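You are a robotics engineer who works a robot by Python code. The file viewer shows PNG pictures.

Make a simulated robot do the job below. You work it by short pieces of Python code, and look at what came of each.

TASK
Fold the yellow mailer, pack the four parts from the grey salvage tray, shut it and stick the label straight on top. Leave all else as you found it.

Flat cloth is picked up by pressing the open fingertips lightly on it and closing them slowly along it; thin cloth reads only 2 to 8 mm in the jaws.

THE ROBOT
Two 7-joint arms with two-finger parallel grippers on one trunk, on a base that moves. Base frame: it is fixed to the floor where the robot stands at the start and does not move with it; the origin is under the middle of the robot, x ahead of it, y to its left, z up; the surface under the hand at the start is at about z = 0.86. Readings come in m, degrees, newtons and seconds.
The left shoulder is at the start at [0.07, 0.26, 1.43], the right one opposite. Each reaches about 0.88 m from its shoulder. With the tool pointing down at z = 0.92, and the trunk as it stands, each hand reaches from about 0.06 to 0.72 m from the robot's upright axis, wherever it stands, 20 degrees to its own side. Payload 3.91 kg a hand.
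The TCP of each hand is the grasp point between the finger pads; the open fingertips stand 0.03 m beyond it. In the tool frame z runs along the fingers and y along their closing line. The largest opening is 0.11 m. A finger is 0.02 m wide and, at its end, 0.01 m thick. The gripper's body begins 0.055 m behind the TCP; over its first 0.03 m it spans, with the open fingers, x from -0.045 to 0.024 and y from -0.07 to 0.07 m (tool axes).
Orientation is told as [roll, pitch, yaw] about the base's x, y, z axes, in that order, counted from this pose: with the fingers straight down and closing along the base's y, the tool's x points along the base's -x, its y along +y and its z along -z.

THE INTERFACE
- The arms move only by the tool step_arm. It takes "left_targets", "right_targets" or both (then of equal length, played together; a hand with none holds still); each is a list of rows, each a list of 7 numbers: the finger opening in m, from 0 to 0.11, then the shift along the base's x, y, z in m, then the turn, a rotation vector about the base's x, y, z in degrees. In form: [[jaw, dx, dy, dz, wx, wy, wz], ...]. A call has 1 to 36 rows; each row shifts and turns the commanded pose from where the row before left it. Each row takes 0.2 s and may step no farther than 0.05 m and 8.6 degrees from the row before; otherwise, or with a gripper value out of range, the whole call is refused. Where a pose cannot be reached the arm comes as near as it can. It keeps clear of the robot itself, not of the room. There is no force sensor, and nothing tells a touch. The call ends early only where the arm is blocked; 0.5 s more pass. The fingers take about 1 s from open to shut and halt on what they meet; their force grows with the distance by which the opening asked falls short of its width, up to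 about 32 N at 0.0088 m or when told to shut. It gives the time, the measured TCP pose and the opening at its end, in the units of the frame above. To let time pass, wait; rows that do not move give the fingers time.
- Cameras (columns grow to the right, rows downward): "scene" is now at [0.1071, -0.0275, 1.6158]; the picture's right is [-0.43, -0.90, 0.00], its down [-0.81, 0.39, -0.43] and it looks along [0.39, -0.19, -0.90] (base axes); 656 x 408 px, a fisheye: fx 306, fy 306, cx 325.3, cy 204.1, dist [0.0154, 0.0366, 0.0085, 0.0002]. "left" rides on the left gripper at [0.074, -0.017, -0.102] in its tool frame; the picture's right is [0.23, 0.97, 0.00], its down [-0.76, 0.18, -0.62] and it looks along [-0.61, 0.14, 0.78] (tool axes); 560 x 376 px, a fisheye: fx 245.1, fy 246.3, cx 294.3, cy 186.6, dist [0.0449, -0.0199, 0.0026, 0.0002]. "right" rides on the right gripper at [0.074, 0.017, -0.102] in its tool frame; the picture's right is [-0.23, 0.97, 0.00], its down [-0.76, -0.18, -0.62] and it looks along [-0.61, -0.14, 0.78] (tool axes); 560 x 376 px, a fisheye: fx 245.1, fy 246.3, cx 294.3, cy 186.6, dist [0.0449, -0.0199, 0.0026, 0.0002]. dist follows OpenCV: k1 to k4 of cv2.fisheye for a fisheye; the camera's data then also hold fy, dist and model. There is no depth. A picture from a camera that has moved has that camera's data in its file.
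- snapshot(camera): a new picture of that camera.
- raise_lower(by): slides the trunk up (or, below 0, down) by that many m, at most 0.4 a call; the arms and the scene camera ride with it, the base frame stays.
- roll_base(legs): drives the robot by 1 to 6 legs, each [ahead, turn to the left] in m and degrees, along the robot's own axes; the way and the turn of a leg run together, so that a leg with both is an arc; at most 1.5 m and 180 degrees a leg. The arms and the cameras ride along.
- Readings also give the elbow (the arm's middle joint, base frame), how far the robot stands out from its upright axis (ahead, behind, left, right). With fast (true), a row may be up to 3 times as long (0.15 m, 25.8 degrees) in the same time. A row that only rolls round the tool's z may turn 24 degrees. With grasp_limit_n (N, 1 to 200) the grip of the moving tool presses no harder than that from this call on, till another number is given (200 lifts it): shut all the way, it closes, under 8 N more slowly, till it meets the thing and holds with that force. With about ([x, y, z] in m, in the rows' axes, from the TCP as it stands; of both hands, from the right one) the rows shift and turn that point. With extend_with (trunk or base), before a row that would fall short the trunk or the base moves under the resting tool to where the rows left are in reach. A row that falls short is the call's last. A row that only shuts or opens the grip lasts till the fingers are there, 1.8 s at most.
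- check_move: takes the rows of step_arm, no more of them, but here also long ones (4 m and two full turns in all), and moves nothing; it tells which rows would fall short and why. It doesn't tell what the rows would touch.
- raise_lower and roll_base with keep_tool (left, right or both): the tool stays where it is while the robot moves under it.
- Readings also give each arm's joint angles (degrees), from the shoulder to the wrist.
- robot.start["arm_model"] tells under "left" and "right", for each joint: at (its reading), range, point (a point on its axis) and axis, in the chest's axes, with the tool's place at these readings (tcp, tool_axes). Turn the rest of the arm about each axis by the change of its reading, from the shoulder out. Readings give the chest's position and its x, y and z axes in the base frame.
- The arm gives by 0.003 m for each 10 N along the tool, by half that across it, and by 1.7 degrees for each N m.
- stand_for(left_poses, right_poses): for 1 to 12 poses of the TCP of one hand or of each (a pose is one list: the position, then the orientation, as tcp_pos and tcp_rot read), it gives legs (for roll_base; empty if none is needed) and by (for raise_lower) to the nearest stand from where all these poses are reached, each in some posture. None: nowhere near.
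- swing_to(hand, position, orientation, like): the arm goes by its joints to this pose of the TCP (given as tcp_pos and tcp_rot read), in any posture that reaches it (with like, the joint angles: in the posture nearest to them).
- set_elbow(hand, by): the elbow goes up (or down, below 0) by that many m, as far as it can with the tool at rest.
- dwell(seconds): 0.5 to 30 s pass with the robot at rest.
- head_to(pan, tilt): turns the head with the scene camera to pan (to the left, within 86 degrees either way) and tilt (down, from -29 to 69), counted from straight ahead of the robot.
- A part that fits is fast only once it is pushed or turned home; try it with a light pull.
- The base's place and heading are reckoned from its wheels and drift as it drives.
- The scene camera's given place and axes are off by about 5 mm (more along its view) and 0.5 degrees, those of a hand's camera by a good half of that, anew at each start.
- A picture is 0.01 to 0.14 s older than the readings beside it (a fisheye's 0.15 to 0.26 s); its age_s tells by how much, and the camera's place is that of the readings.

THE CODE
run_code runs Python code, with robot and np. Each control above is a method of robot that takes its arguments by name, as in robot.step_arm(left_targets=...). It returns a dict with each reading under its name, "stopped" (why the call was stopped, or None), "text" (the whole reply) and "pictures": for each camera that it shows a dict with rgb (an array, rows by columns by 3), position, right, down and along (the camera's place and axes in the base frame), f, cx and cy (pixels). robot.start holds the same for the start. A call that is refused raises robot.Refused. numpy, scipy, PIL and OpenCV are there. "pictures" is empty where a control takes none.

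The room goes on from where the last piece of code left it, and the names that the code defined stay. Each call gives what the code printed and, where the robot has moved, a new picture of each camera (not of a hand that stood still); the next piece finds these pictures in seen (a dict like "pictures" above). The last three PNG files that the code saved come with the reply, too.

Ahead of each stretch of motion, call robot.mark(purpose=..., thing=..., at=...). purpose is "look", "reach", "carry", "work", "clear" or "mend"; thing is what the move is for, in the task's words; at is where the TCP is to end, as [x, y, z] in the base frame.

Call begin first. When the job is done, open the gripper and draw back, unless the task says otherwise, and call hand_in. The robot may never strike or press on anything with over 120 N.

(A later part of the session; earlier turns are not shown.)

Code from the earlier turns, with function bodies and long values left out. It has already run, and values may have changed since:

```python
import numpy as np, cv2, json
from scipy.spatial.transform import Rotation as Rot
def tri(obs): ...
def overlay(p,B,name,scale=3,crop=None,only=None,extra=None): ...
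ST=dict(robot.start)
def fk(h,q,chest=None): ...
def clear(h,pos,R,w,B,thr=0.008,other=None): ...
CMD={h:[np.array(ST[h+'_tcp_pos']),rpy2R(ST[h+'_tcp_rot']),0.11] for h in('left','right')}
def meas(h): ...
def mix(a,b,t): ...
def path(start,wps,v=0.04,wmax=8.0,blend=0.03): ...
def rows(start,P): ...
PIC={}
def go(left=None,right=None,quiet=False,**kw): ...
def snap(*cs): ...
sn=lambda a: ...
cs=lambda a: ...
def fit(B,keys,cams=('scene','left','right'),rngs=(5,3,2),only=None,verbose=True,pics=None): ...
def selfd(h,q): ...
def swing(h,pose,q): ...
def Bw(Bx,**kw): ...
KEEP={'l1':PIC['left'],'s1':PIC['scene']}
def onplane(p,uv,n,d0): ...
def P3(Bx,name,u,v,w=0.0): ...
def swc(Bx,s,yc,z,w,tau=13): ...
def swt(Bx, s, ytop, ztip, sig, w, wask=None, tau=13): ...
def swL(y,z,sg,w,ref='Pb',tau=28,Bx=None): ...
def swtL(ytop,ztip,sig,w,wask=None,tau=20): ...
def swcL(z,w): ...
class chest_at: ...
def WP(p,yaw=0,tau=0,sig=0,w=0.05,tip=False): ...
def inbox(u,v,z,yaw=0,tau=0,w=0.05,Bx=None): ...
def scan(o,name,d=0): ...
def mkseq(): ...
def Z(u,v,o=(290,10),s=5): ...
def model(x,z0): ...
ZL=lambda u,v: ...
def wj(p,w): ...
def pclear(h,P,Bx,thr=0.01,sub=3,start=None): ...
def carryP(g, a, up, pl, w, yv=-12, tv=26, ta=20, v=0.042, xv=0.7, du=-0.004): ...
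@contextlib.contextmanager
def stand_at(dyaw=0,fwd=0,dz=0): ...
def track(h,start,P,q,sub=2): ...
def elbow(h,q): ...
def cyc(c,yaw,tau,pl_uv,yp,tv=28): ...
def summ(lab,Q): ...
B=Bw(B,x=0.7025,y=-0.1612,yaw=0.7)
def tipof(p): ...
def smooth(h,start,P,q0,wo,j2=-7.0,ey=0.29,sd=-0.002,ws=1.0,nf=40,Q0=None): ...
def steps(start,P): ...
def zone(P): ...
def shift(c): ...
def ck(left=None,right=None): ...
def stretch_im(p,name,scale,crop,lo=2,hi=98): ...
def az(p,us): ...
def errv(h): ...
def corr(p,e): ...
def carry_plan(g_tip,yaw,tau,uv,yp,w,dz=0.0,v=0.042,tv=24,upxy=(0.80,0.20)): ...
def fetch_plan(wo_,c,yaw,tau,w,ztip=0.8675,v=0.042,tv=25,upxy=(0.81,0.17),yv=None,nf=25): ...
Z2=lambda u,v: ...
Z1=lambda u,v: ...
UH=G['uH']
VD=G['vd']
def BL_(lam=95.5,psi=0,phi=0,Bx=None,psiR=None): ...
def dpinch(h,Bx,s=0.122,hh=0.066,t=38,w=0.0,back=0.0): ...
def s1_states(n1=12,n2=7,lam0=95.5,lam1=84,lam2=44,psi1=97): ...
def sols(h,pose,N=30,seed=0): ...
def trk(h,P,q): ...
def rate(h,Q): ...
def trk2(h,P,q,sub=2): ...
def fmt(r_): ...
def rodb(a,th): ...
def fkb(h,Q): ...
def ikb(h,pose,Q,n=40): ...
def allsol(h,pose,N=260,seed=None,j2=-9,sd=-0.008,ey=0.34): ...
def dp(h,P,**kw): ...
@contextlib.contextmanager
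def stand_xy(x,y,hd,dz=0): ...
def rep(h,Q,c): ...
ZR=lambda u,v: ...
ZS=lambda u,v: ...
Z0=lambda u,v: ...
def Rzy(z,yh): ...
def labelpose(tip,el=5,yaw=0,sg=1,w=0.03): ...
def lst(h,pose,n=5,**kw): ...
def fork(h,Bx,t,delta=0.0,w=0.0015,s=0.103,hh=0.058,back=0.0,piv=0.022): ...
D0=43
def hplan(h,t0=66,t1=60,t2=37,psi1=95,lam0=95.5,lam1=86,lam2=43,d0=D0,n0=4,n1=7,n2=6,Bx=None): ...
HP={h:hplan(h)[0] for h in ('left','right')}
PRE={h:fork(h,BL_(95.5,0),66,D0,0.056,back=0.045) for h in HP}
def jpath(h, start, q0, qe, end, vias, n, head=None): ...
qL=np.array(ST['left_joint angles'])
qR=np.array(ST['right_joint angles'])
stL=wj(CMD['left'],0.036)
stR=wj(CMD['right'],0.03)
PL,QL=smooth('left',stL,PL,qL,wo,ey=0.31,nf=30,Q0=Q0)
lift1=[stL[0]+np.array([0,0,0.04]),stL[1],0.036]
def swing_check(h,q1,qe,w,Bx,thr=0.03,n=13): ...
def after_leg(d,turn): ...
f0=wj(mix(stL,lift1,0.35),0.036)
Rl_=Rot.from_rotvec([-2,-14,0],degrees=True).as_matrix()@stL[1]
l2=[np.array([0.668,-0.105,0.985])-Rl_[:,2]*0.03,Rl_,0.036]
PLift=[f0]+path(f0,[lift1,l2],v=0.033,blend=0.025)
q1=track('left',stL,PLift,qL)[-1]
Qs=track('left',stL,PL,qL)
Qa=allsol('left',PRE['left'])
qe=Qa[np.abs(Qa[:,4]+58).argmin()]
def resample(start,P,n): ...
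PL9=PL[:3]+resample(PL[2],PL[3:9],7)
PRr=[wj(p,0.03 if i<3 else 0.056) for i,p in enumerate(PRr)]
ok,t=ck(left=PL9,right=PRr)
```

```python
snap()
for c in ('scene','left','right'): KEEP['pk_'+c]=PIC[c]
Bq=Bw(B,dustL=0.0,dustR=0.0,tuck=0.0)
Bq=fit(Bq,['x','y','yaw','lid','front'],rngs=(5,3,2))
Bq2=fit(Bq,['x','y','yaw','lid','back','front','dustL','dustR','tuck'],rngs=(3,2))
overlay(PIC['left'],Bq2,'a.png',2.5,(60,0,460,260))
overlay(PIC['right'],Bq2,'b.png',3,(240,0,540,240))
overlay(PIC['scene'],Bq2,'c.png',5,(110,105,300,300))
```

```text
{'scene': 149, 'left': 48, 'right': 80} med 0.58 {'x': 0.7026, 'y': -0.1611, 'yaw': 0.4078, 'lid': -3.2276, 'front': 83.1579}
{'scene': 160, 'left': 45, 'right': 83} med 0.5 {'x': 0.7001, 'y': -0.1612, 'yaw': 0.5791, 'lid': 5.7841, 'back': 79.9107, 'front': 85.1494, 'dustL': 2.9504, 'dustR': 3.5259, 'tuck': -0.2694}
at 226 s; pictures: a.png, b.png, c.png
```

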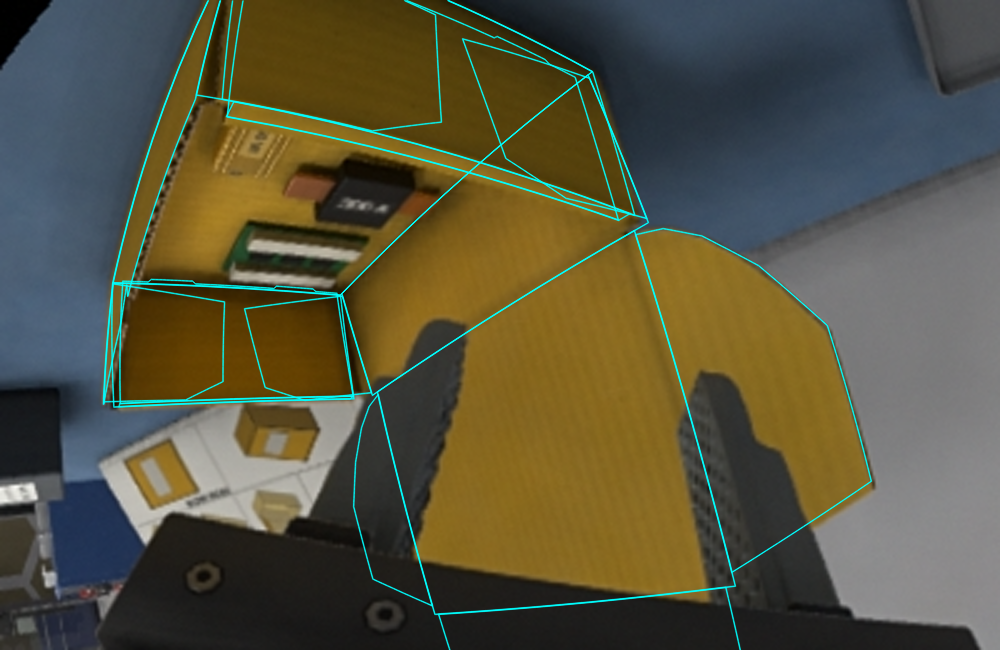

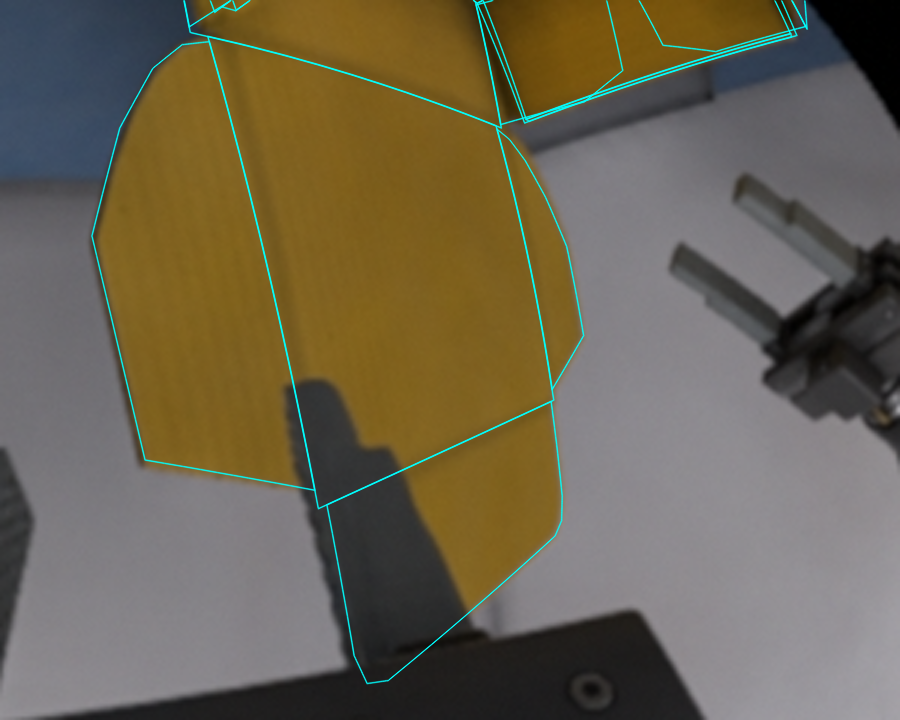

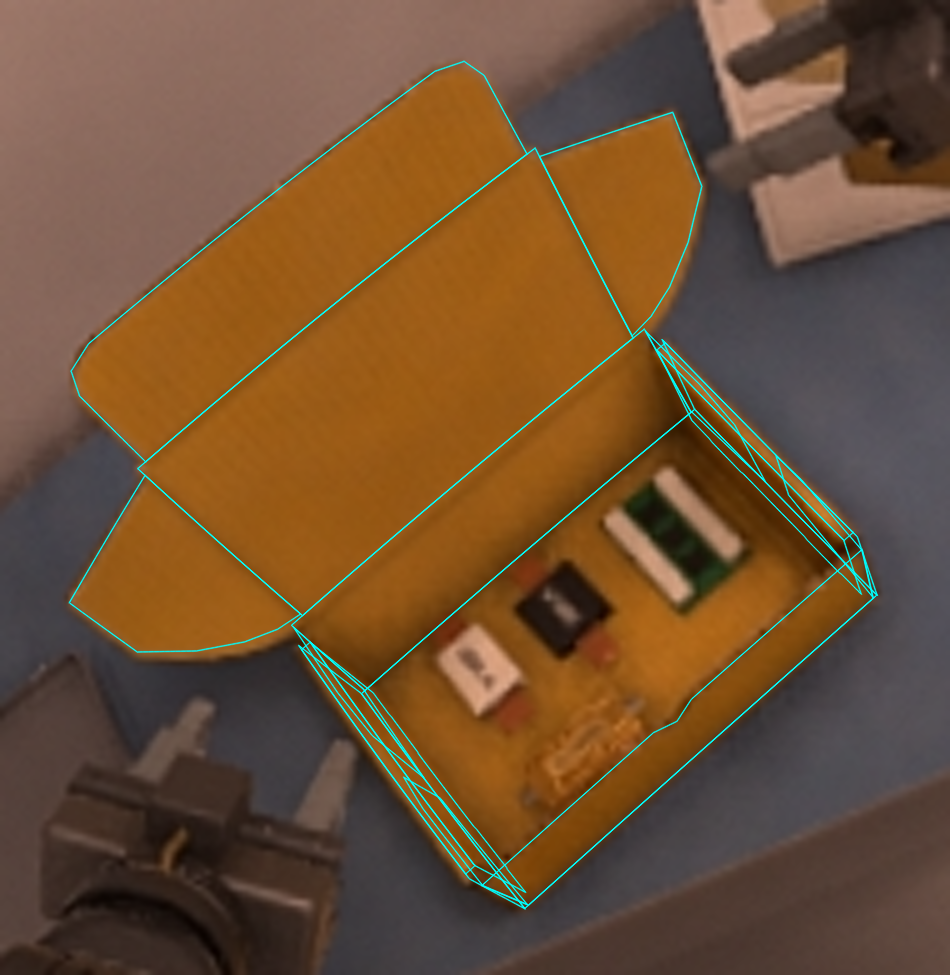

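```python
stretch_im(PIC['left'],'a.png',5,(170,50,420,230),1,99)
stretch_im(PIC['right'],'b.png',5,(265,0,465,170),1,99)
overlay(PIC['left'],Bq,'c.png',5,(170,50,420,230),only=['back','lid','dustL','outL','topL','inR','topR'])
```

```text
at 226 s; pictures: a.png, b.png, c.png
```

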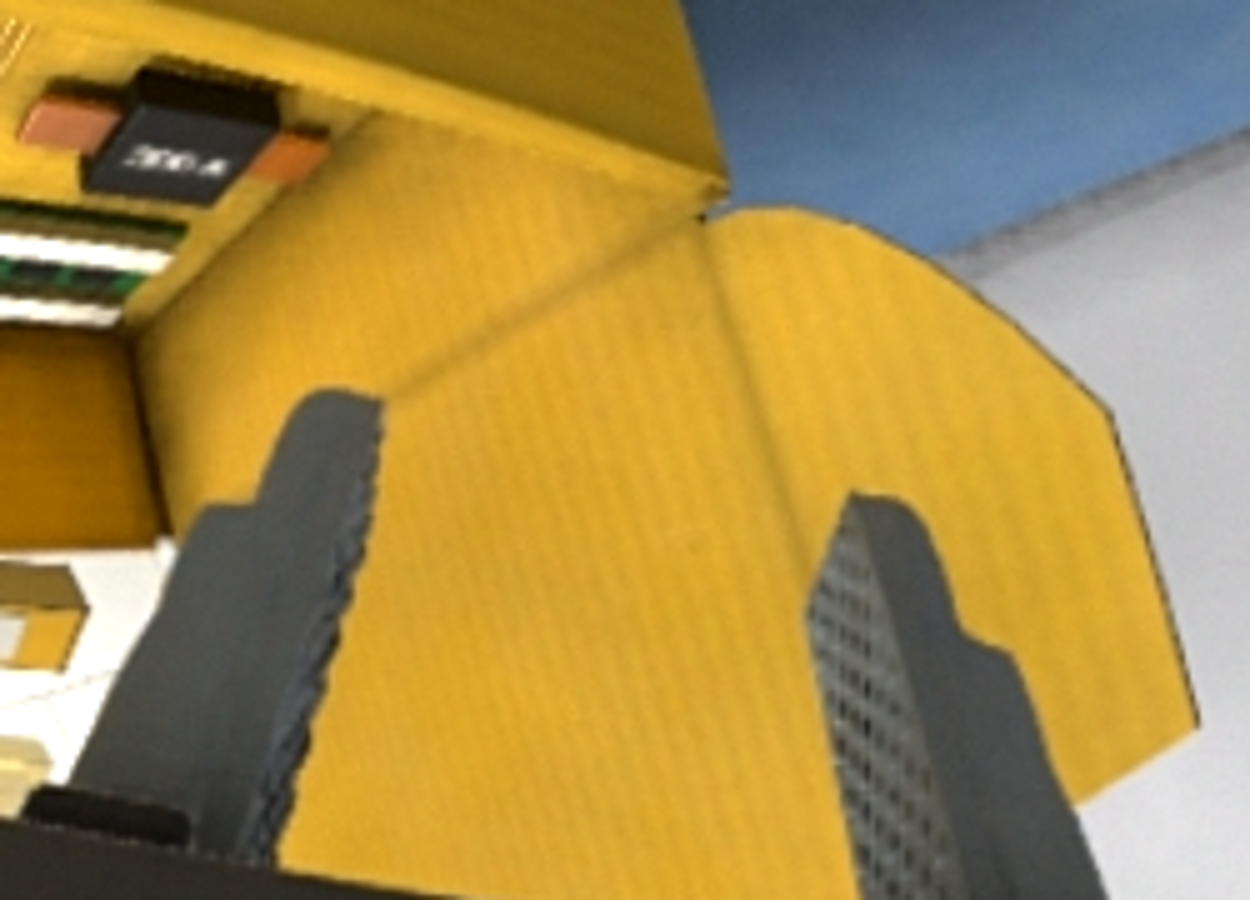

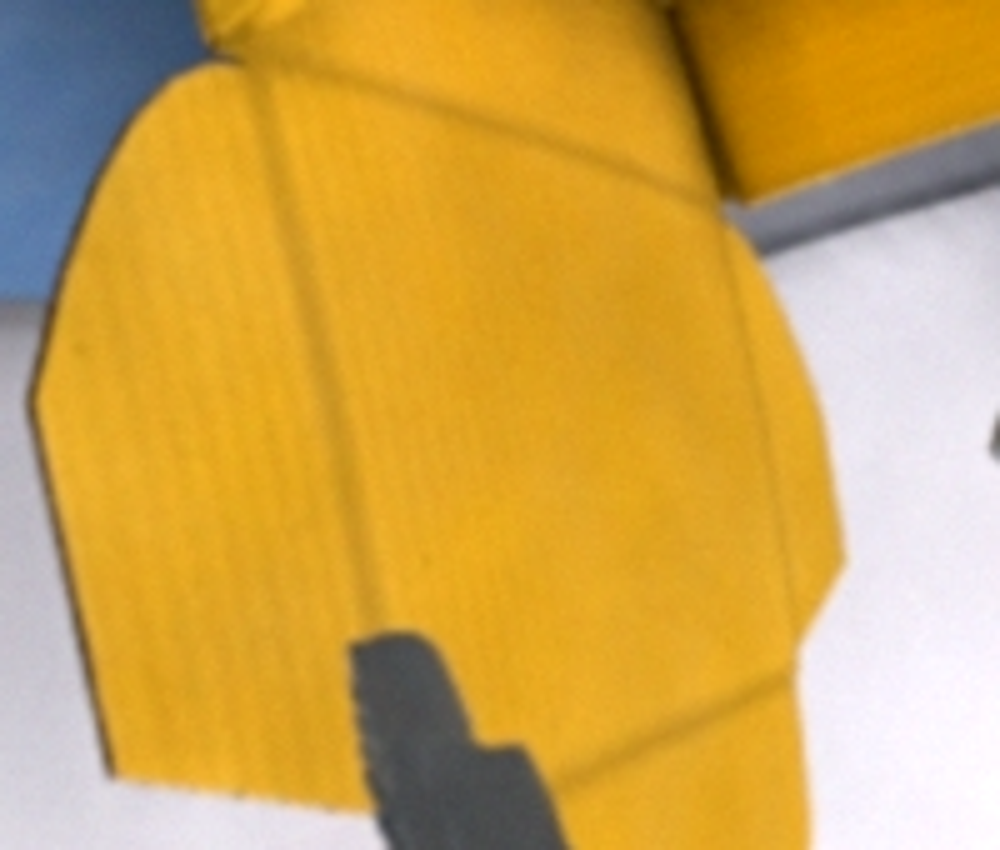

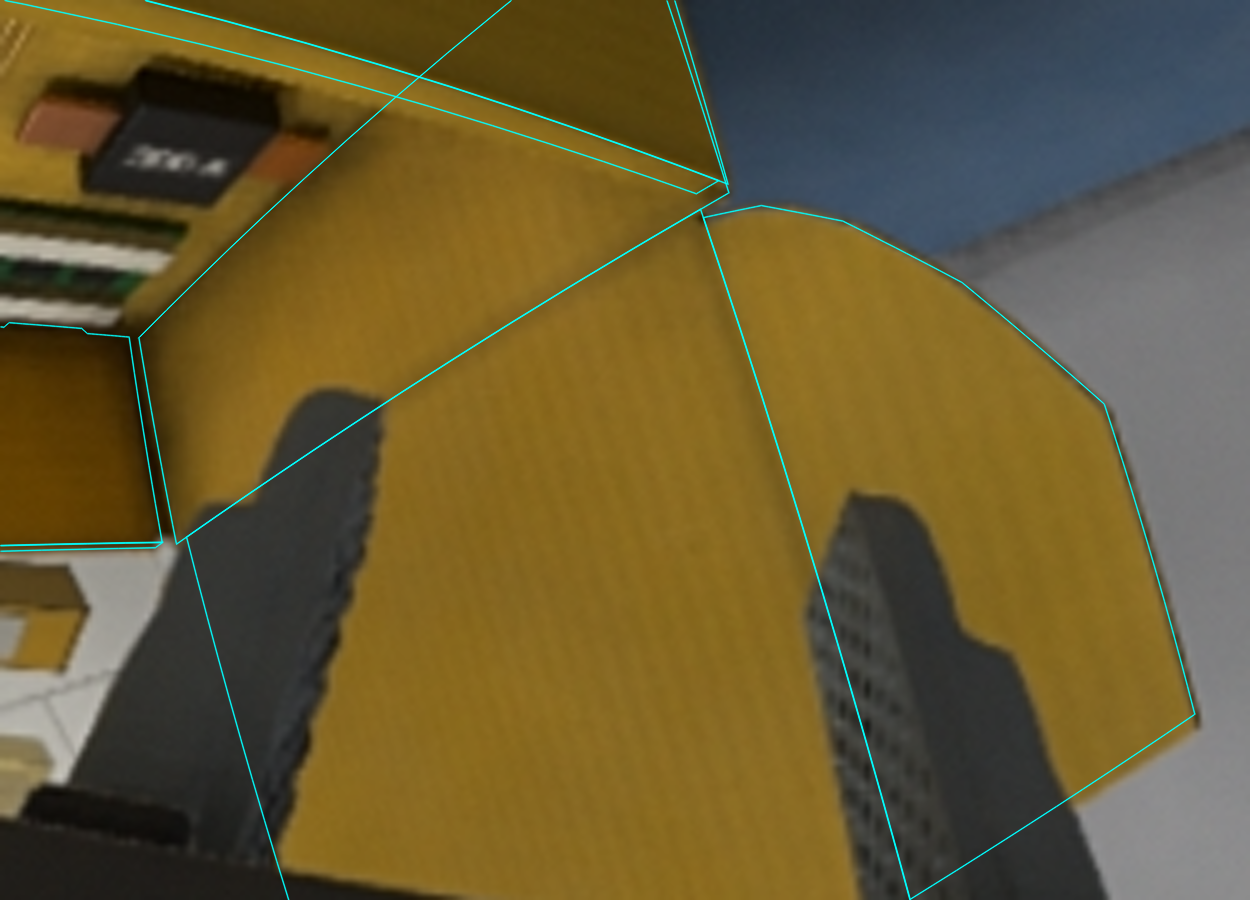

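```python
def flat(p,uv,Bx,name,w=0.0013):
    o=P3(Bx,name,0,0,w); eu=P3(Bx,name,1,0,w)-o; ev=P3(Bx,name,0,1,w)-o; n=np.cross(eu,ev)
    X=onplane(p,uv,n,n@o); return np.array([(X-o)@eu-UH,(X-o)@ev])
ZLf=lambda u,v: Z(u,v,(170,50),5); ZRt=lambda u,v: Z(u,v,(265,0),5)
for nm,c,uv in [('dustL crease','left',ZLf(706,240)),('dustL crease','left',ZLf(805,570)),('hinge','left',ZLf(390,390)),('hinge','left',ZLf(680,222)),('flapL c1','left',ZLf(1108,412)),('flapL c2','left',ZLf(1196,728)),
                ('dustR crease','right',ZRt(263,90)),('dustR crease','right',ZRt(372,620)),('dustL crease','right',ZRt(735,280)),('dustL crease','right',ZRt(795,620)),('hinge','right',ZRt(330,80)),('hinge','right',ZRt(700,198)),('tuck crease','right',ZRt(570,778)),('tuck crease','right',ZRt(785,688)),('flapR c1','right',ZRt(36,400)),('flapR c2','right',ZRt(116,776)),('flapL c2','right',ZRt(847,562))]:
    print(nm,c,flat(PIC[c],uv,Bq,'lid').round(4))
print(tri([(PIC['left'],ZLf(1198,728)),(PIC['right'],ZRt(847,562))]), P3(Bq,'dustL',UH+0.124,VD+0.0672,0.0013))
```

```text
dustL crease left [0.0072 0.1138]
dustL crease left [0.0789 0.1125]
hinge left [-0.0018  0.0074]
hinge left [0.0007 0.1091]
flapL c1 left [0.0697 0.182 ]
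flapL c2 left [0.1263 0.1814]
dustR crease right [ 0.0103 -0.115 ]
dustR crease right [ 0.1114 -0.1167]
dustL crease right [0.0266 0.1081]
dustL crease right [0.1385 0.1091]
hinge right [ 0.004  -0.0934]
hinge right [0.0012 0.093 ]
tuck crease right [ 0.1547 -0.0553]
tuck crease right [0.1582 0.0911]
flapR c1 right [ 0.0693 -0.182 ]
flapR c2 right [ 0.1248 -0.1821]
flapL c2 right [0.1244 0.1793]
(array([0.7981, 0.0212, 1.0634]), [array([-0.2, -1.1]), array([0.1, 0.5])]) [0.7975 0.021  1.062 ]
at 226 s; pictures: none, as the robot has not moved
```

```python
B=Bw(Bq,front=85.0); Bp=dict(B); LAM0=180-B['back']-B['lid']; print(LAM0)
HP={h:hplan(h,lam0=LAM0)[0] for h in ('left','right')}; HS=hplan('left',lam0=LAM0)[1]
PREL=fork('left',BL_(LAM0,0),66,D0,0.056,back=0.05)
qL=np.array(ST['left_joint angles'])
Qa=allsol('left',PREL); qe=Qa[np.abs(Qa[:,4]+55).argmin()]; print(qe.round(),fk('left',qe)[2][3].round(3))
sc=swing_check('left',qL,qe,0.056,B,thr=0.05); print([s[0] for s in sc],[s[2] for s in sc])
if min(s[0] for s in sc)>9:
    robot.mark(purpose='reach',thing="the mailer's left dust flap",at=[float(x) for x in PREL[0]])
    swing('left',PREL,qe)
```

```text
96.22759856846565
[-15.  28.  18. 126. -55. -24.  52.] [0.403 0.324 1.105]
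[99, 99, 46.1, 37.0, 28.9, 21.7, 16.4, 14.6, 15.3, 17.8, 22.6, 28.7, 35.4] [np.float64(0.28), np.float64(0.29), np.float64(0.29), np.float64(0.29), np.float64(0.3), np.float64(0.3), np.float64(0.3), np.float64(0.31), np.float64(0.31), np.float64(0.31), np.float64(0.32), np.float64(0.32), np.float64(0.32)]
left [0.7551 0.0599 1.0745] [-9.2, -61.4, -38.3] w 0.0563 err mm [ 0.3  0.3 -0.5] deg [ 0.1 -0.1  0. ] q [-15.1, 29.6, 17.1, 126.0, -53.9, -23.6, 51.7] elb [0.4042, 0.3294, 1.1102]
right [ 0.7593 -0.3762  1.0743] [8.7, -62.0, 39.8] w 0.0564 err mm [-0.7  1.2  2.1] deg [ 0.1  0.  -0.1] q [61.4, 40.0, -90.3, 92.6, -14.4, 5.6, 65.6] elb [0.4094, -0.6605, 1.2815]
t 228.8 chest [0.2423, -0.0949, 1.4301]
at 229 s; pictures: scene, left
```

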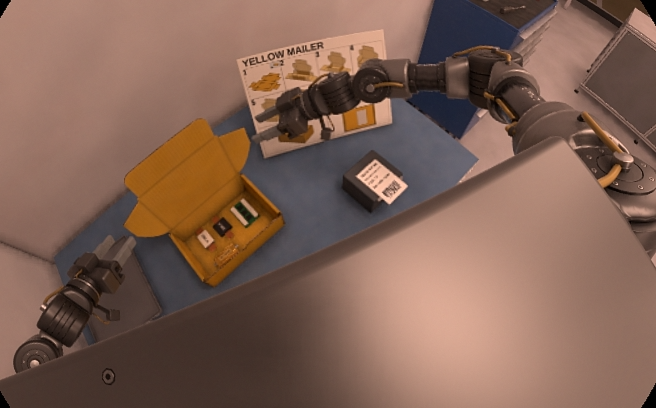

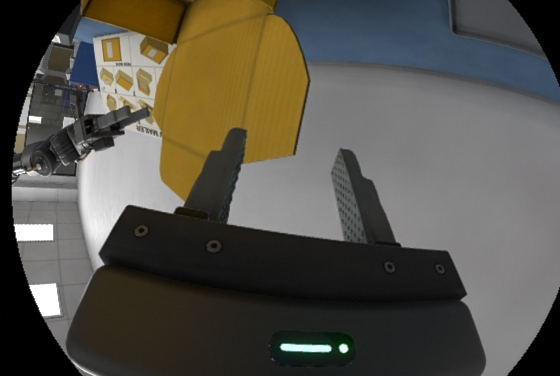

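```python
A={h:[wj(mix(CMD[h],HP[h][0],0.55),0.056)] for h in HP}
ok,t=ck(left=A['left']+HP['left'],right=A['right']+HP['right']); print(ok,t)
print(steps(CMD['left'],A['left']+HP['left']),steps(CMD['right'],A['right']+HP['right']))
Qs=track('left',CMD['left'],A['left']+HP['left'],np.array(ST['left_joint angles'])); print([float(fk('left',q)[2][3][1].round(2)) for q in Qs],Qs[:,1].round())
```

```text
True every row is in reach
(np.float64(0.0275), np.float64(7.53)) (np.float64(0.0248), np.float64(7.53))
[0.31, 0.29, 0.29, 0.29, 0.29, 0.28, 0.25, 0.19, 0.12, 0.06, 0.05, 0.05, 0.05, 0.08, 0.1, 0.12, 0.13, 0.13, 0.13] [ 27.  25.  25.  24.  23.  22.  15.   4.  -8. -16. -17. -16. -14.  -9.  -6.  -4.  -3.  -3.  -3.]
at 229 s; pictures: scene
```

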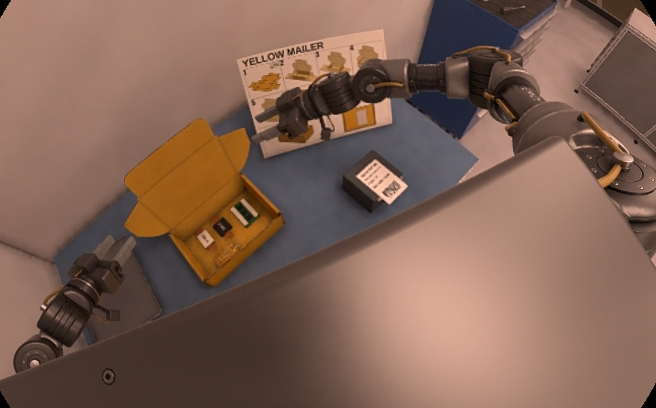

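```python
robot.mark(purpose='reach',thing="the mailer's two dust flaps",at=[float(x) for x in HP['left'][4][0]])
go(left=A['left']+HP['left'][:5]+[HP['left'][4]]*2,right=A['right']+HP['right'][:5]+[HP['right'][4]]*2)
snap(); Bx=BL_(*HS[4])
overlay(PIC['scene'],Bx,'a.png',4,(70,90,330,300))
```

```text
NOTE ["left joints allow a turn about the tool's z of: [220.0, -130.0]", "right joints allow a turn about the tool's z of: [120.0, -260.0]"]
left [0.7478 0.012  1.0568] [-9.5, -61.3, -38.1] w 0.0026 err mm [3.2 1.5 1.2] deg [ 0.1  0.1 -0. ] q [-13.3, 23.1, 11.0, 125.3, -50.7, -29.9, 45.4] elb [0.3955, 0.2886, 1.0861]
right [ 0.7472 -0.3319  1.0566] [9.8, -61.5, 38.5] w 0.0022 err mm [0.2 0.1 1. ] deg [ 0.2  0.  -0.1] q [57.7, 37.1, -89.6, 95.7, -13.3, -1.2, 64.9] elb [0.4158, -0.6478, 1.2593]
t 230.4 chest [0.2445, -0.0948, 1.4304]
at 230 s; pictures: scene, right, left, a.png
```

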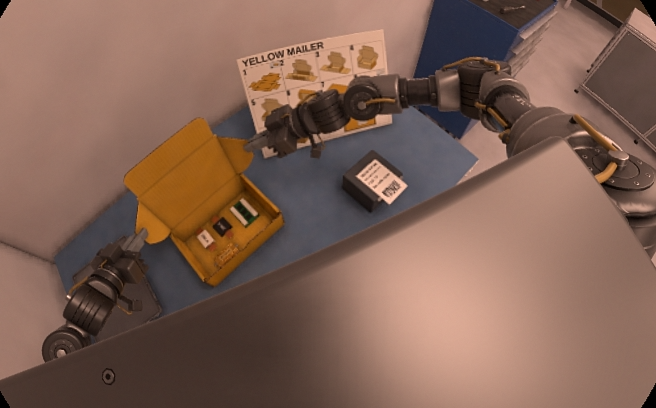

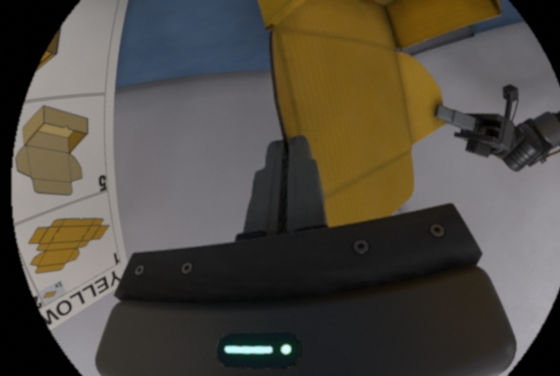

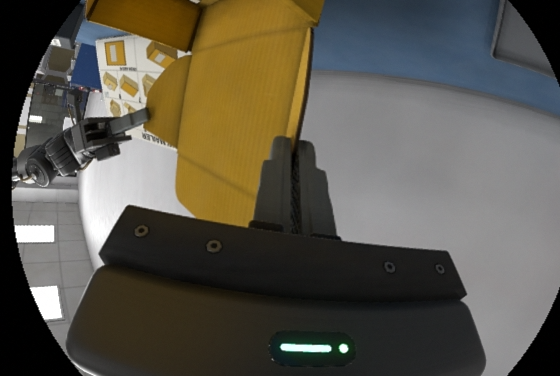

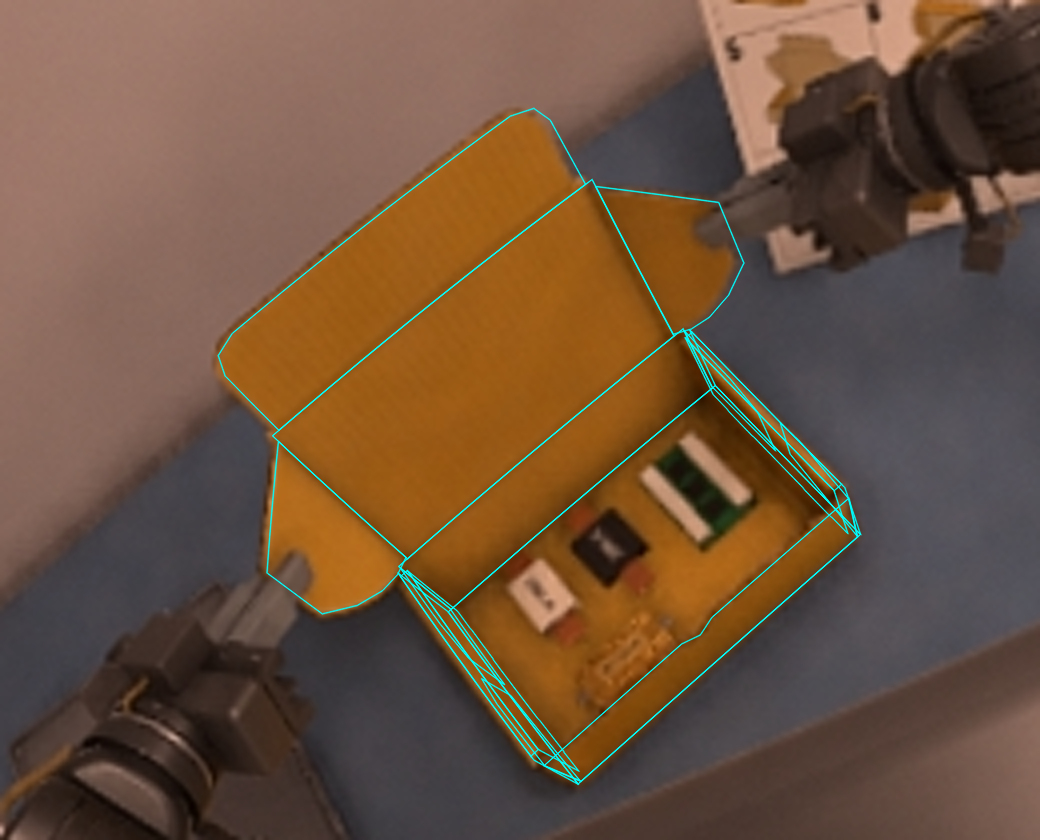

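```python
EC={'left':np.array([0.0022,0.001,0.001]),'right':np.array([0.0,0.0,0.001])}
PL=[corr(p,EC['left']) for p in HP['left'][5:12]]; PR=[corr(p,EC['right']) for p in HP['right'][5:12]]
PL+=[PL[-1]]; PR+=[PR[-1]]
ok,t=ck(left=PL,right=PR); print(ok,t,HS[11])
if ok:
    robot.mark(purpose='work',thing="fold the mailer's two dust flaps",at=[float(x) for x in PL[-1][0]])
    go(left=PL,right=PR)
    snap(); Bx=BL_(*HS[11])
    overlay(PIC['scene'],Bx,'a.png',4,(70,90,330,300))
    overlay(PIC['left'],Bx,'b.png',3,(100,0,440,200))
    overlay(PIC['right'],Bx,'c.png',3,(150,0,490,200))
```

```text
True every row is in reach (86.0, 95.0)
NOTE ["left joints allow a turn about the tool's z of: [220.0, -120.0]", "right joints allow a turn about the tool's z of: [120.0, -260.0]", 'stopped in row 1 (left hand): the arm was blocked; the commanded pose is now the measured one']
STOPPED stopped in row 1 (left hand): the arm was blocked; the commanded pose is now the measured one
left [0.7473 0.0098 1.0566] [-10.5, -61.4, -36.5] w 0.0026 err mm [48.2 64.4 10.7] deg [ -3.7   3.8 -51.2] q [-13.7, 38.7, -6.9, 125.6, -27.9, -28.8, 48.5] elb [0.4297, 0.3606, 1.1359]
right [ 0.7458 -0.3348  1.057 ] [9.9, -61.5, 38.2] w 0.0021 err mm [ 43.  -66.3  11.1] deg [ 3.4  3.7 51.6] q [57.7, 37.2, -89.6, 95.7, -13.4, -1.2, 65.0] elb [0.4151, -0.6467, 1.2576]
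t 231.8 chest [0.2427, -0.0976, 1.4306]
at 232 s; pictures: scene, left, a.png, b.png, c.png
```

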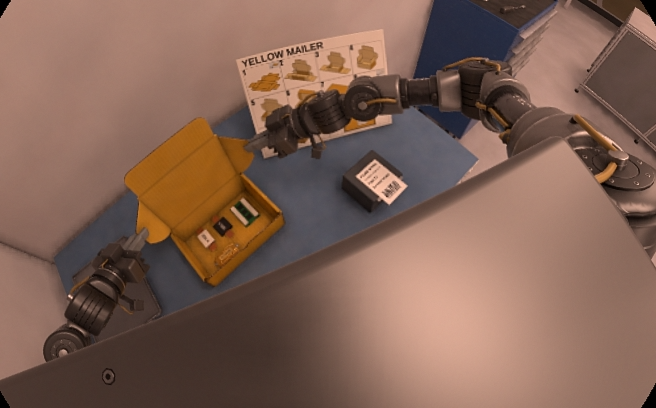

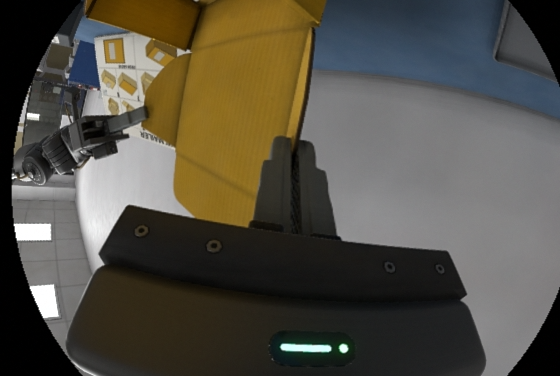

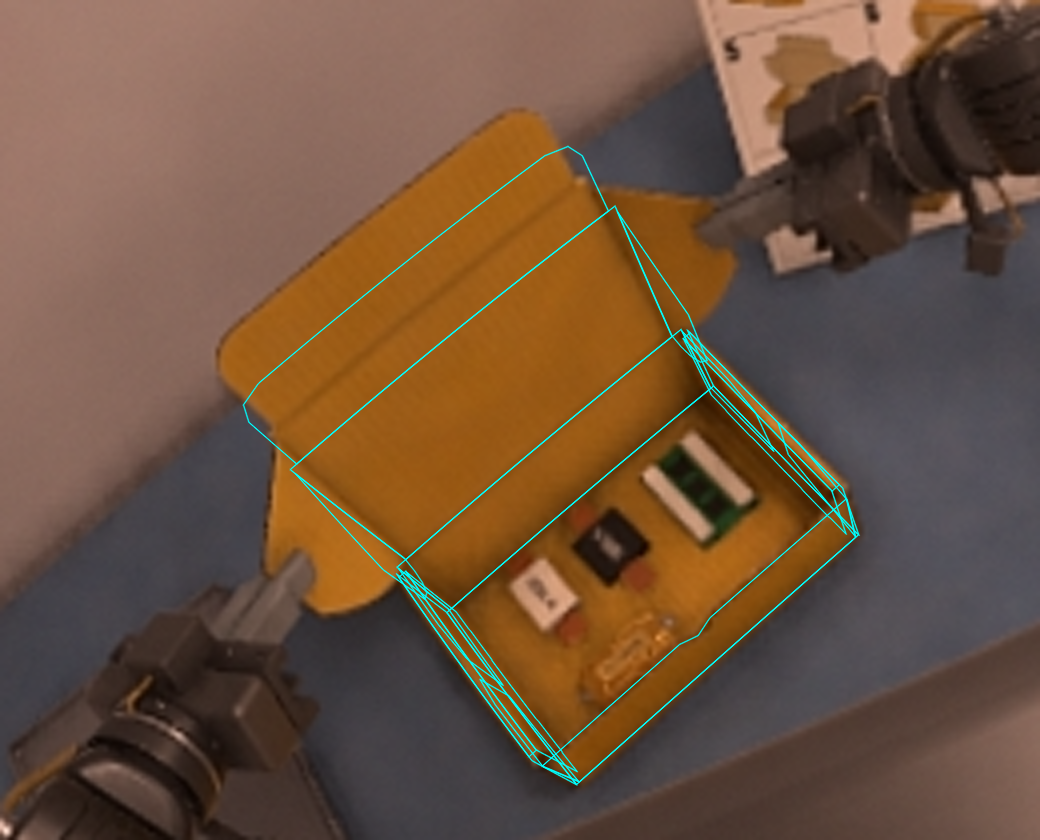

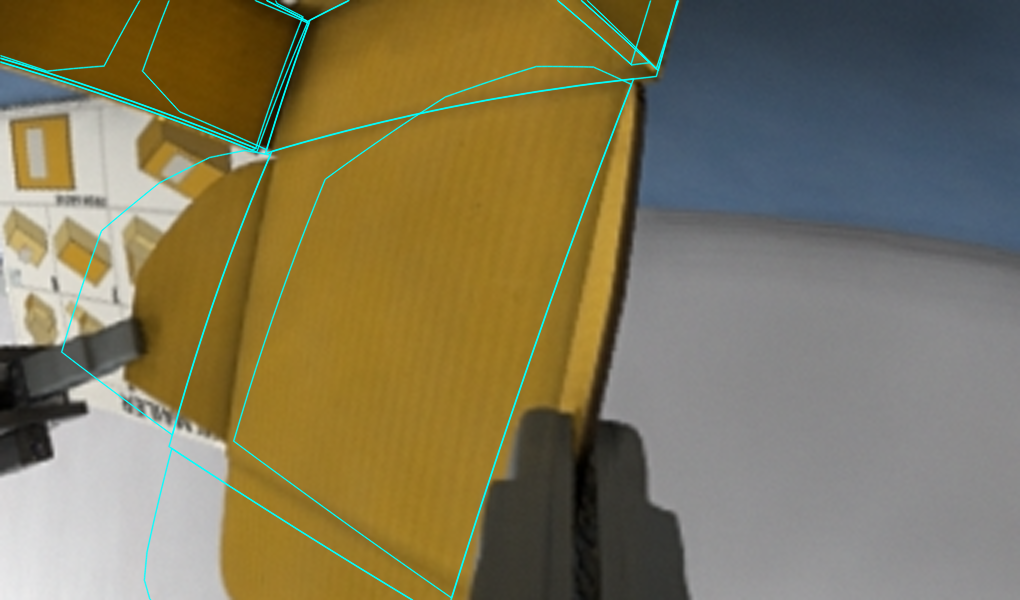

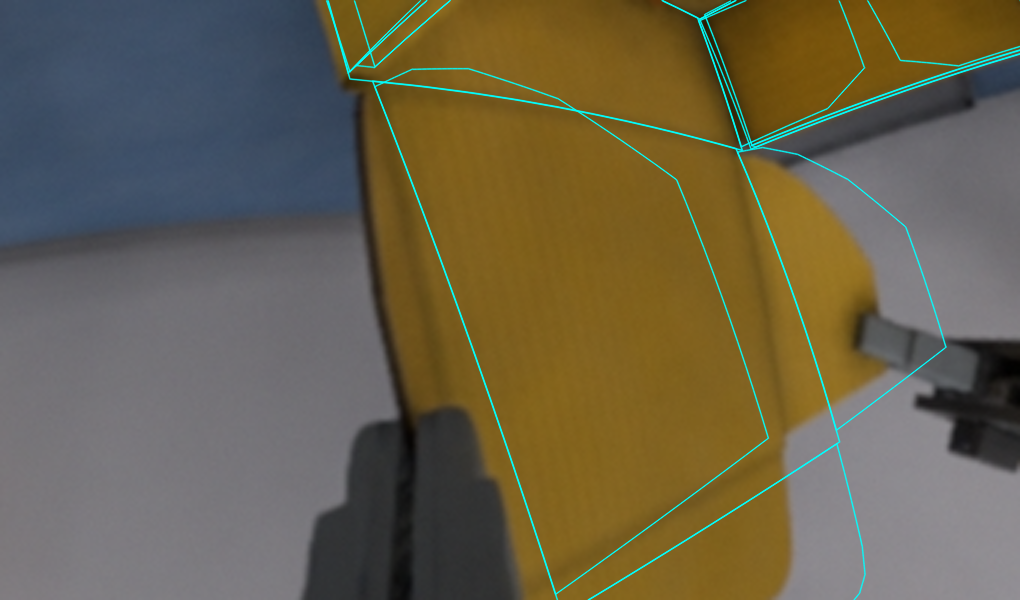

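```python
print(ST['robot x, y, heading'],ST['text'][:300])
for h in ('left','right'):
    CMD[h]=meas(h); CMD[h][2]=0.0015
def lplan(dmax,Bx=None,lam0=None):
    lam0=lam0 or LAM0; P=[]
    for i,(lam,psi) in enumerate(HS):
        if i<5: continue
        f=min(1,(i-4)/7); t=66+(60-66)*f if i<=11 else 60+(37-60)*(i-11)/6
        d=dmax*f; w=0.0015 if d<4 else (0.0065 if d<13 else 0.012 if dmax<=25 else 0.014)
        P.append(fork('left',BL_(lam,psi,Bx=Bx),t,d,w))
    return P
qL=np.array(ST['left_joint angles'])
Qa=allsol('left',CMD['left'],ey=0.4,N=400)
for dmax in (20,25,30):
    for zt in (1.115,1.10):
        q0=Qa[np.abs(np.array([fk('left',q)[2][3][2] for q in Qa])-zt+ (Qa[:,5]<-70)*9).argmin()]
        Qs=track('left',CMD['left'],lplan(dmax),q0)
        print(dmax,q0.round(),fk('left',q0)[2][3].round(3),'\n   ey',[float(fk('left',q)[2][3][1].round(2)) for q in Qs],'\n   J2',Qs[:,1].round(),'J1',Qs[:,0].round().min(),'J4',Qs[:,3].round().max(),Qs[-1].round())
```

```text
[0.2451, -0.1003, -18.7] t: 0.0
left_tcp_pos: [0.6335, 0.1225, 1.0474]
left_tcp_rot: [0.0, 0.1, 0.0]
left_gripper_width: 0.11
left_joint angles: [41.2, -9.1, -10.3, 66.2, 0.0, -108.2, 13.7]
left_elbow: [0.336, 0.1947, 1.1698]
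right_tcp_pos: [0.4773, -0.271, 1.0539]
right_tcp_rot: [0.0, 0.1, -0.1]
right_gripper_width: 0.1099
20 [-14.  33.  -0. 125. -36. -29.  47.] [0.415 0.335 1.115] 
   ey [0.29, 0.2, 0.09, 0.04, 0.03, 0.01, -0.01, -0.0, 0.01, 0.03, 0.04, 0.05, 0.06] 
   J2 [ 23.   6. -12. -18. -17. -20. -22. -22. -20. -18. -16. -14. -13.] J1 -21.0 J4 132.0 [-20. -13. -35.  93.  66.  14.  15.]
20 [-14.  28.   5. 125. -42. -30.  46.] [0.405 0.314 1.101] 
   ey [0.27, 0.17, 0.07, 0.04, 0.03, 0.01, -0.01, -0.0, 0.01, 0.03, 0.04, 0.05, 0.06] 
   J2 [ 19.   2. -15. -17. -17. -20. -22. -22. -20. -18. -16. -14. -13.] J1 -21.0 J4 132.0 [-20. -13. -35.  93.  66.  14.  15.]
25 [-14.  33.  -0. 125. -36. -29.  47.] [0.415 0.335 1.115] 
   ey [0.29, 0.18, 0.07, 0.04, 0.03, -0.01, -0.02, -0.01, -0.0, 0.01, 0.02, 0.04, 0.04] 
   J2 [ 23.   4. -14. -18. -17. -22. -22. -22. -22. -21. -19. -17. -16.] J1 -21.0 J4 132.0 [-19. -16. -33.  92.  67.  14.  18.]
25 [-14.  28.   5. 125. -42. -30.  46.] [0.405 0.314 1.101] 
   ey [0.26, 0.16, 0.06, 0.04, 0.03, -0.01, -0.02, -0.01, -0.0, 0.01, 0.02, 0.04, 0.04] 
   J2 [ 18.  -0. -17. -18. -18. -22. -22. -22. -22. -21. -19. -17. -16.] J1 -21.0 J4 132.0 [-19. -16. -33.  92.  67.  14.  18.]
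30 [-14.  33.  -0. 125. -36. -29.  47.] [0.415 0.335 1.115] 
   ey [0.28, 0.17, 0.06, 0.03, 0.02, -0.01, -0.02, -0.02, -0.01, -0.0, 0.01, 0.02, 0.03] 
   J2 [ 22.   1. -16. -18. -19. -22. -22. -22. -22. -22. -21. -20. -18.] J1 -21.0 J4 132.0 [-18. -18. -32.  92.  68.  14.  21.]
30 [-14.  28.   5. 125. -42. -30.  46.] [0.405 0.314 1.101] 
   ey [0.26, 0.14, 0.04, 0.03, 0.02, -0.01, -0.02, -0.02, -0.01, -0.0, 0.01, 0.02, 0.03] 
   J2 [ 17.  -3. -19. -18. -19. -22. -22. -22. -22. -22. -21. -20. -18.] J1 -21.0 J4 132.0 [-18. -18. -32.  92.  68.  14.  21.]
at 232 s; pictures: none, as the robot has not moved
```

```python
def lplan(dmax,Bx=None,lam0=None,t1=60):
    lam0=lam0 or LAM0; P=[]
    for i,(lam,psi) in enumerate(HS):
        if i<5: continue
        f=min(1,(i-4)/7); t=66+(t1-66)*f if i<=11 else t1+(37-t1)*(i-11)/6
        d=dmax*f; w=0.0015 if d<4 else (0.0065 if d<13 else 0.011 if dmax<=22 else 0.013)
        P.append(fork('left',BL_(lam,psi,Bx=Bx),t,-d,w))
    return P
for dmax in (16,22,28):
    for zt in (1.115,):
        q0=Qa[np.abs(np.array([fk('left',q)[2][3][2] for q in Qa])-zt+ (Qa[:,5]<-70)*9).argmin()]
        Qs=track('left',CMD['left'],lplan(dmax),q0)
        print(dmax,q0.round(),fk('left',q0)[2][3].round(3),'\n   ey',[float(fk('left',q)[2][3][1].round(2)) for q in Qs],'\n   J2',Qs[:,1].round(),'J1',Qs[:,0].round().min(),'J4',Qs[:,3].round().max(),Qs[-1].round())
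P=lplan(22)
for i,p in enumerate(P): print(HS[i+5],p[0].round(3),p[1][:,2].round(2),p[2],clear('left',*p,BL_(*HS[i+5]),0.012,other=('right',*HP['right'][i+5])))
```

```text
16 [-14.  33.  -0. 125. -36. -29.  47.] [0.415 0.335 1.115] 
   ey [0.32, 0.28, 0.23, 0.17, 0.12, 0.1, 0.09, 0.13, 0.15, 0.16, 0.16, 0.17, 0.16] 
   J2 [ 28.  22.  12.   1.  -7. -10. -10.  -5.  -1.   0.   1.   1.   1.] J1 -26.0 J4 132.0 [-26.   1. -34. 103.  45.   9. -11.]
22 [-14.  33.  -0. 125. -36. -29.  47.] [0.415 0.335 1.115] 
   ey [0.32, 0.29, 0.25, 0.2, 0.15, 0.12, 0.1, 0.13, 0.15, 0.16, 0.17, 0.17, 0.17] 
   J2 [29. 23. 16.  6. -3. -7. -9. -4. -2. -0.  1.  1.  1.] J1 -29.0 J4 132.0 [-28.   1. -29. 105.  36.   9. -17.]
28 [-14.  33.  -0. 125. -36. -29.  47.] [0.415 0.335 1.115] 
   ey [0.32, 0.3, 0.27, 0.23, 0.18, 0.14, 0.12, 0.14, 0.16, 0.17, 0.17, 0.17, 0.17] 
   J2 [30. 25. 19. 12.  3. -3. -6. -4. -2. -1.  0.  0.  0.] J1 -31.0 J4 132.0 [-30.   0. -24. 107.  28.   7. -22.]
(95.67536015373993, 50.42857142857143) [0.737 0.004 1.056] [ 0.63 -0.61 -0.48] 0.0015 [('tip+', 'dustL', 0.2), ('fin+', 'dustL', 10.3), ('tip-', 'dustL', 0.2), ('fin-', 'dustL', 10.2)]
(94.66563245692859, 57.857142857142854) [ 0.73  -0.004  1.056] [ 0.67 -0.56 -0.49] 0.0065 [('tip+', 'dustL', 2.2), ('fin+', 'dustL', 10.8), ('tip-', 'dustL', 2.2), ('fin-', 'dustL', 10.2)]
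(93.35808359187693, 65.28571428571428) [ 0.723 -0.011  1.055] [ 0.72 -0.5  -0.49] 0.0065 [('tip+', 'dustL', 1.6), ('fin+', 'dustL', 10.8), ('tip-', 'dustL', 1.7), ('fin-', 'dustL', 9.8)]
(91.80969125065988, 72.71428571428571) [ 0.717 -0.02   1.054] [ 0.76 -0.44 -0.48] 0.0065 [('tip+', 'dustL', 1.1), ('fin+', 'dustL', 10.8), ('tip-', 'dustL', 1.2), ('fin-', 'dustL', 9.5)]
(90.05338539289849, 80.14285714285714) [ 0.711 -0.029  1.052] [ 0.8  -0.37 -0.47] 0.011 [('tip+', 'dustL', 2.8), ('tip-', 'dustL', 3.0), ('fin-', 'dustL', 9.7)]
(88.11138457381668, 87.57142857142857) [ 0.706 -0.037  1.05 ] [ 0.83 -0.31 -0.46] 0.011 [('tip+', 'dustL', 2.3), ('tip-', 'dustL', 2.5), ('fin-', 'dustL', 9.4)]
(86.0, 95.0) [ 0.702 -0.046  1.047] [ 0.86 -0.25 -0.44] 0.011 [('tip+', 'dustL', 1.8), ('tip-', 'dustL', 2.0), ('fin-', 'dustL', 9.2)]
(78.83333333333333, 95) [ 0.69  -0.047  1.037] [ 0.89 -0.24 -0.39] 0.011 [('tip+', 'dustL', 1.1), ('fin+', 'dustL', 11.8), ('tip-', 'dustL', 2.0), ('fin-', 'dustL', 7.9)]
(71.66666666666667, 95) [ 0.678 -0.047  1.026] [ 0.91 -0.22 -0.34] 0.011 [('tip+', 'dustL', 0.6), ('fin+', 'dustL', 11.1), ('tip-', 'dustL', 2.0), ('fin-', 'dustL', 6.8)]
(64.5, 95) [ 0.669 -0.047  1.013] [ 0.93 -0.21 -0.29] 0.011 [('tip+', 'dustL', 0.9), ('fin+', 'dustL', 10.6), ('tip-', 'dustL', 2.0), ('fin-', 'dustL', 6.0)]
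(57.333333333333336, 95) [ 0.661 -0.048  0.999] [ 0.95 -0.2  -0.24] 0.011 [('tip+', 'dustL', 1.4), ('fin+', 'dustL', 10.0), ('tip-', 'dustL', 2.0), ('fin-', 'dustL', 5.4)]
(50.166666666666664, 95) [ 0.654 -0.048  0.985] [ 0.97 -0.18 -0.18] 0.011 [('tip+', 'dustL', 1.3), ('fin+', 'dustL', 9.5), ('tip-', 'dustL', 2.0), ('fin-', 'dustL', 4.9)]
(43.0, 95) [ 0.65  -0.048  0.969] [ 0.98 -0.17 -0.12] 0.011 [('tip+', 'dustL', 0.7), ('fin+', 'dustL', 8.9), ('tip-', 'dustL', 2.0), ('fin-', 'dustL', 4.5)]
at 232 s; pictures: none, as the robot has not moved
```

```python
def lplan(dmax=30,extra=2.0,Bx=None,t1=60):
    P=[]
    for i,(lam,psi) in enumerate(HS):
        if i<5: continue
        f=min(1,(i-4)/7); t=66+(t1-66)*f if i<=11 else t1+(37-t1)*(i-11)/6
        d=dmax*f; w=0.0015 if d<5 else (0.007 if d<18 else 0.0125)
        P.append(fork('left',BL_(lam,psi+extra*f,Bx=Bx),t,-d,w))
    return P
LP=lplan()
Qs=track('left',CMD['left'],resample(CMD['left'],LP[:2],8)+LP[2:],qL)
print([float(fk('left',q)[2][3][1].round(3)) for q in Qs],Qs[:,1].round())
print([p[2] for p in LP], steps(CMD['left'],LP), steps(CMD['right'],HP['right'][5:]))
ok,t=ck(left=LP[:4],right=HP['right'][5:9]); print(ok,t)
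ey=[fk('left',q)[2][3][1] for q in Qs]
if ok and max(ey[:8])<=ST['left_elbow'][1]+0.002:
    robot.mark(purpose='work',thing="fold the mailer's two dust flaps",at=[float(x) for x in LP[6][0]])
    go(left=LP[:4],right=HP['right'][5:9])
```

```text
[0.357, 0.354, 0.35, 0.347, 0.342, 0.337, 0.332, 0.326, 0.297, 0.257, 0.209, 0.163, 0.136, 0.15, 0.161, 0.168, 0.172, 0.172, 0.169] [38. 37. 36. 35. 34. 33. 32. 31. 25. 17.  8.  0. -4. -2. -1. -0.  0.  1.  0.]
[0.0015, 0.007, 0.007, 0.007, 0.0125, 0.0125, 0.0125, 0.0125, 0.0125, 0.0125, 0.0125, 0.0125, 0.0125] (np.float64(0.016), np.float64(3.93)) (np.float64(0.016), np.float64(7.53))
True every row is in reach
NOTE ["left joints allow a turn about the tool's z of: [190.0, -150.0]", "right joints allow a turn about the tool's z of: [160.0, -250.0]"]
left [ 0.7142 -0.0192  1.0543] [-1.6, -61.3, -31.3] w 0.0087 err mm [-3.   0.7  0.4] deg [ 0.1 -0.3  0.2] q [-20.2, 16.5, -7.7, 131.8, -10.0, -46.6, 18.7] elb [0.3355, 0.2583, 1.0781]
right [ 0.7174 -0.2961  1.0552] [1.0, -61.8, 16.5] w 0.0022 err mm [0.3 2.  1.2] deg [ 0.2 -0.9 -0.3] q [43.6, 31.8, -88.5, 112.1, 13.9, -47.1, 53.6] elb [0.3901, -0.603, 1.1875]
t 233.0 chest [0.242, -0.0964, 1.4303]
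at 233 s; pictures: scene, right, left
```

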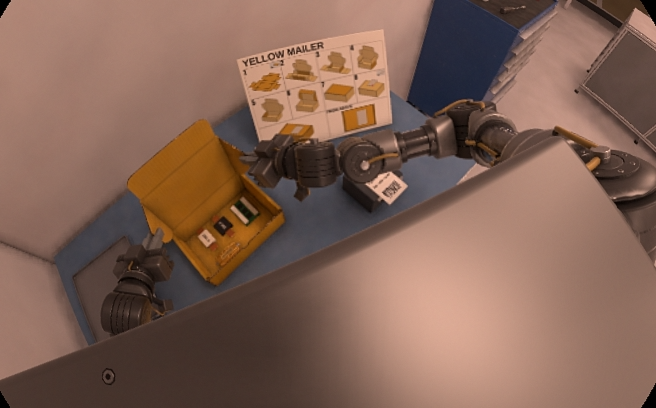

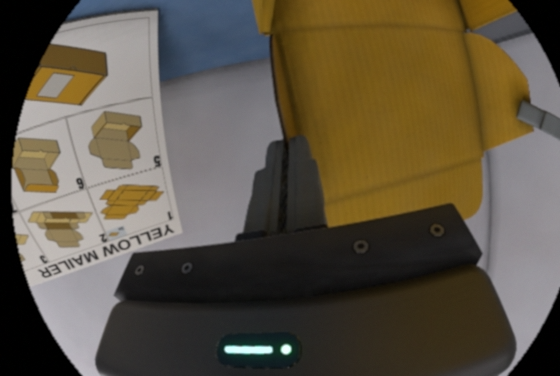

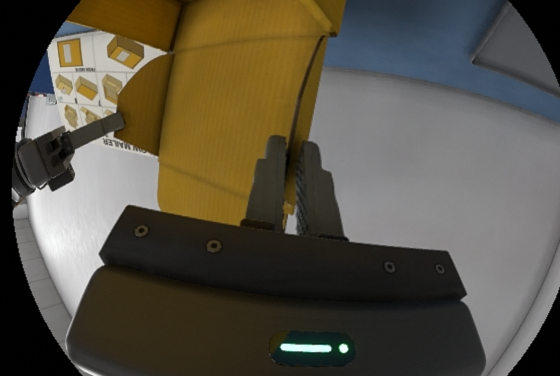

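```python
eL=np.array([-0.002,0.0005,0.0]); eR=np.array([0.0,0.0015,0.001])
PL=[corr(p,eL) for p in LP[4:7]]; PR=[corr(p,eR) for p in HP['right'][9:12]]
ok,t=ck(left=PL,right=PR); print(ok,t)
if ok:
    ok=go(left=PL[:2],right=PR[:2],quiet=True); print(ST['left_elbow'],ST['left_joint angles'])
    if ok and ST['left_elbow'][1]<0.26: go(left=PL[2:]*2,right=PR[2:]*2)
snap(); Bx=BL_(86,97,psiR=95)
Bf=fit(Bx,['x','y','yaw','lid'],rngs=(4,3,2))
overlay(PIC['scene'],Bf,'a.png',4,(70,90,330,300))
overlay(PIC['left'],Bf,'b.png',3,(100,0,440,240))
overlay(PIC['right'],Bf,'c.png',3,(180,0,520,240))
```

```text
True every row is in reach
NOTE ["left joints allow a turn about the tool's z of: [160.0, -170.0]", "right joints allow a turn about the tool's z of: [180.0, -230.0]"]
[0.2794, 0.1641, 1.0701] [-23.0, 0.2, -7.6, 130.8, 2.1, -45.1, -5.0]
NOTE ["left joints allow a turn about the tool's z of: [150.0, -60.0]", "right joints allow a turn about the tool's z of: [190.0, -180.0]"]
left [ 0.7034 -0.0452  1.0449] [3.5, -63.7, -25.6] w 0.0131 err mm [-1.5  1.8 -2.2] deg [-0.  -0.1  0.1] q [-24.4, -7.2, -8.0, 129.5, 7.6, -41.4, -14.9] elb [0.2558, 0.1219, 1.073]
right [ 0.7046 -0.2687  1.0479] [0.4, -65.3, -4.9] w 0.0021 err mm [1.8 1.3 2. ] deg [-0.3 -1.3  0. ] q [30.9, 12.7, -92.3, 106.5, 74.8, -54.7, 6.3] elb [0.3876, -0.4762, 1.1087]
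t 234.8 chest [0.2425, -0.0954, 1.4307]
{'scene': 92, 'left': 32, 'right': 20} med 0.86 {'x': 0.7076, 'y': -0.1627, 'yaw': 0.7288, 'lid': 5.4822}
at 235 s; pictures: scene, right, left, a.png, b.png, c.png
```

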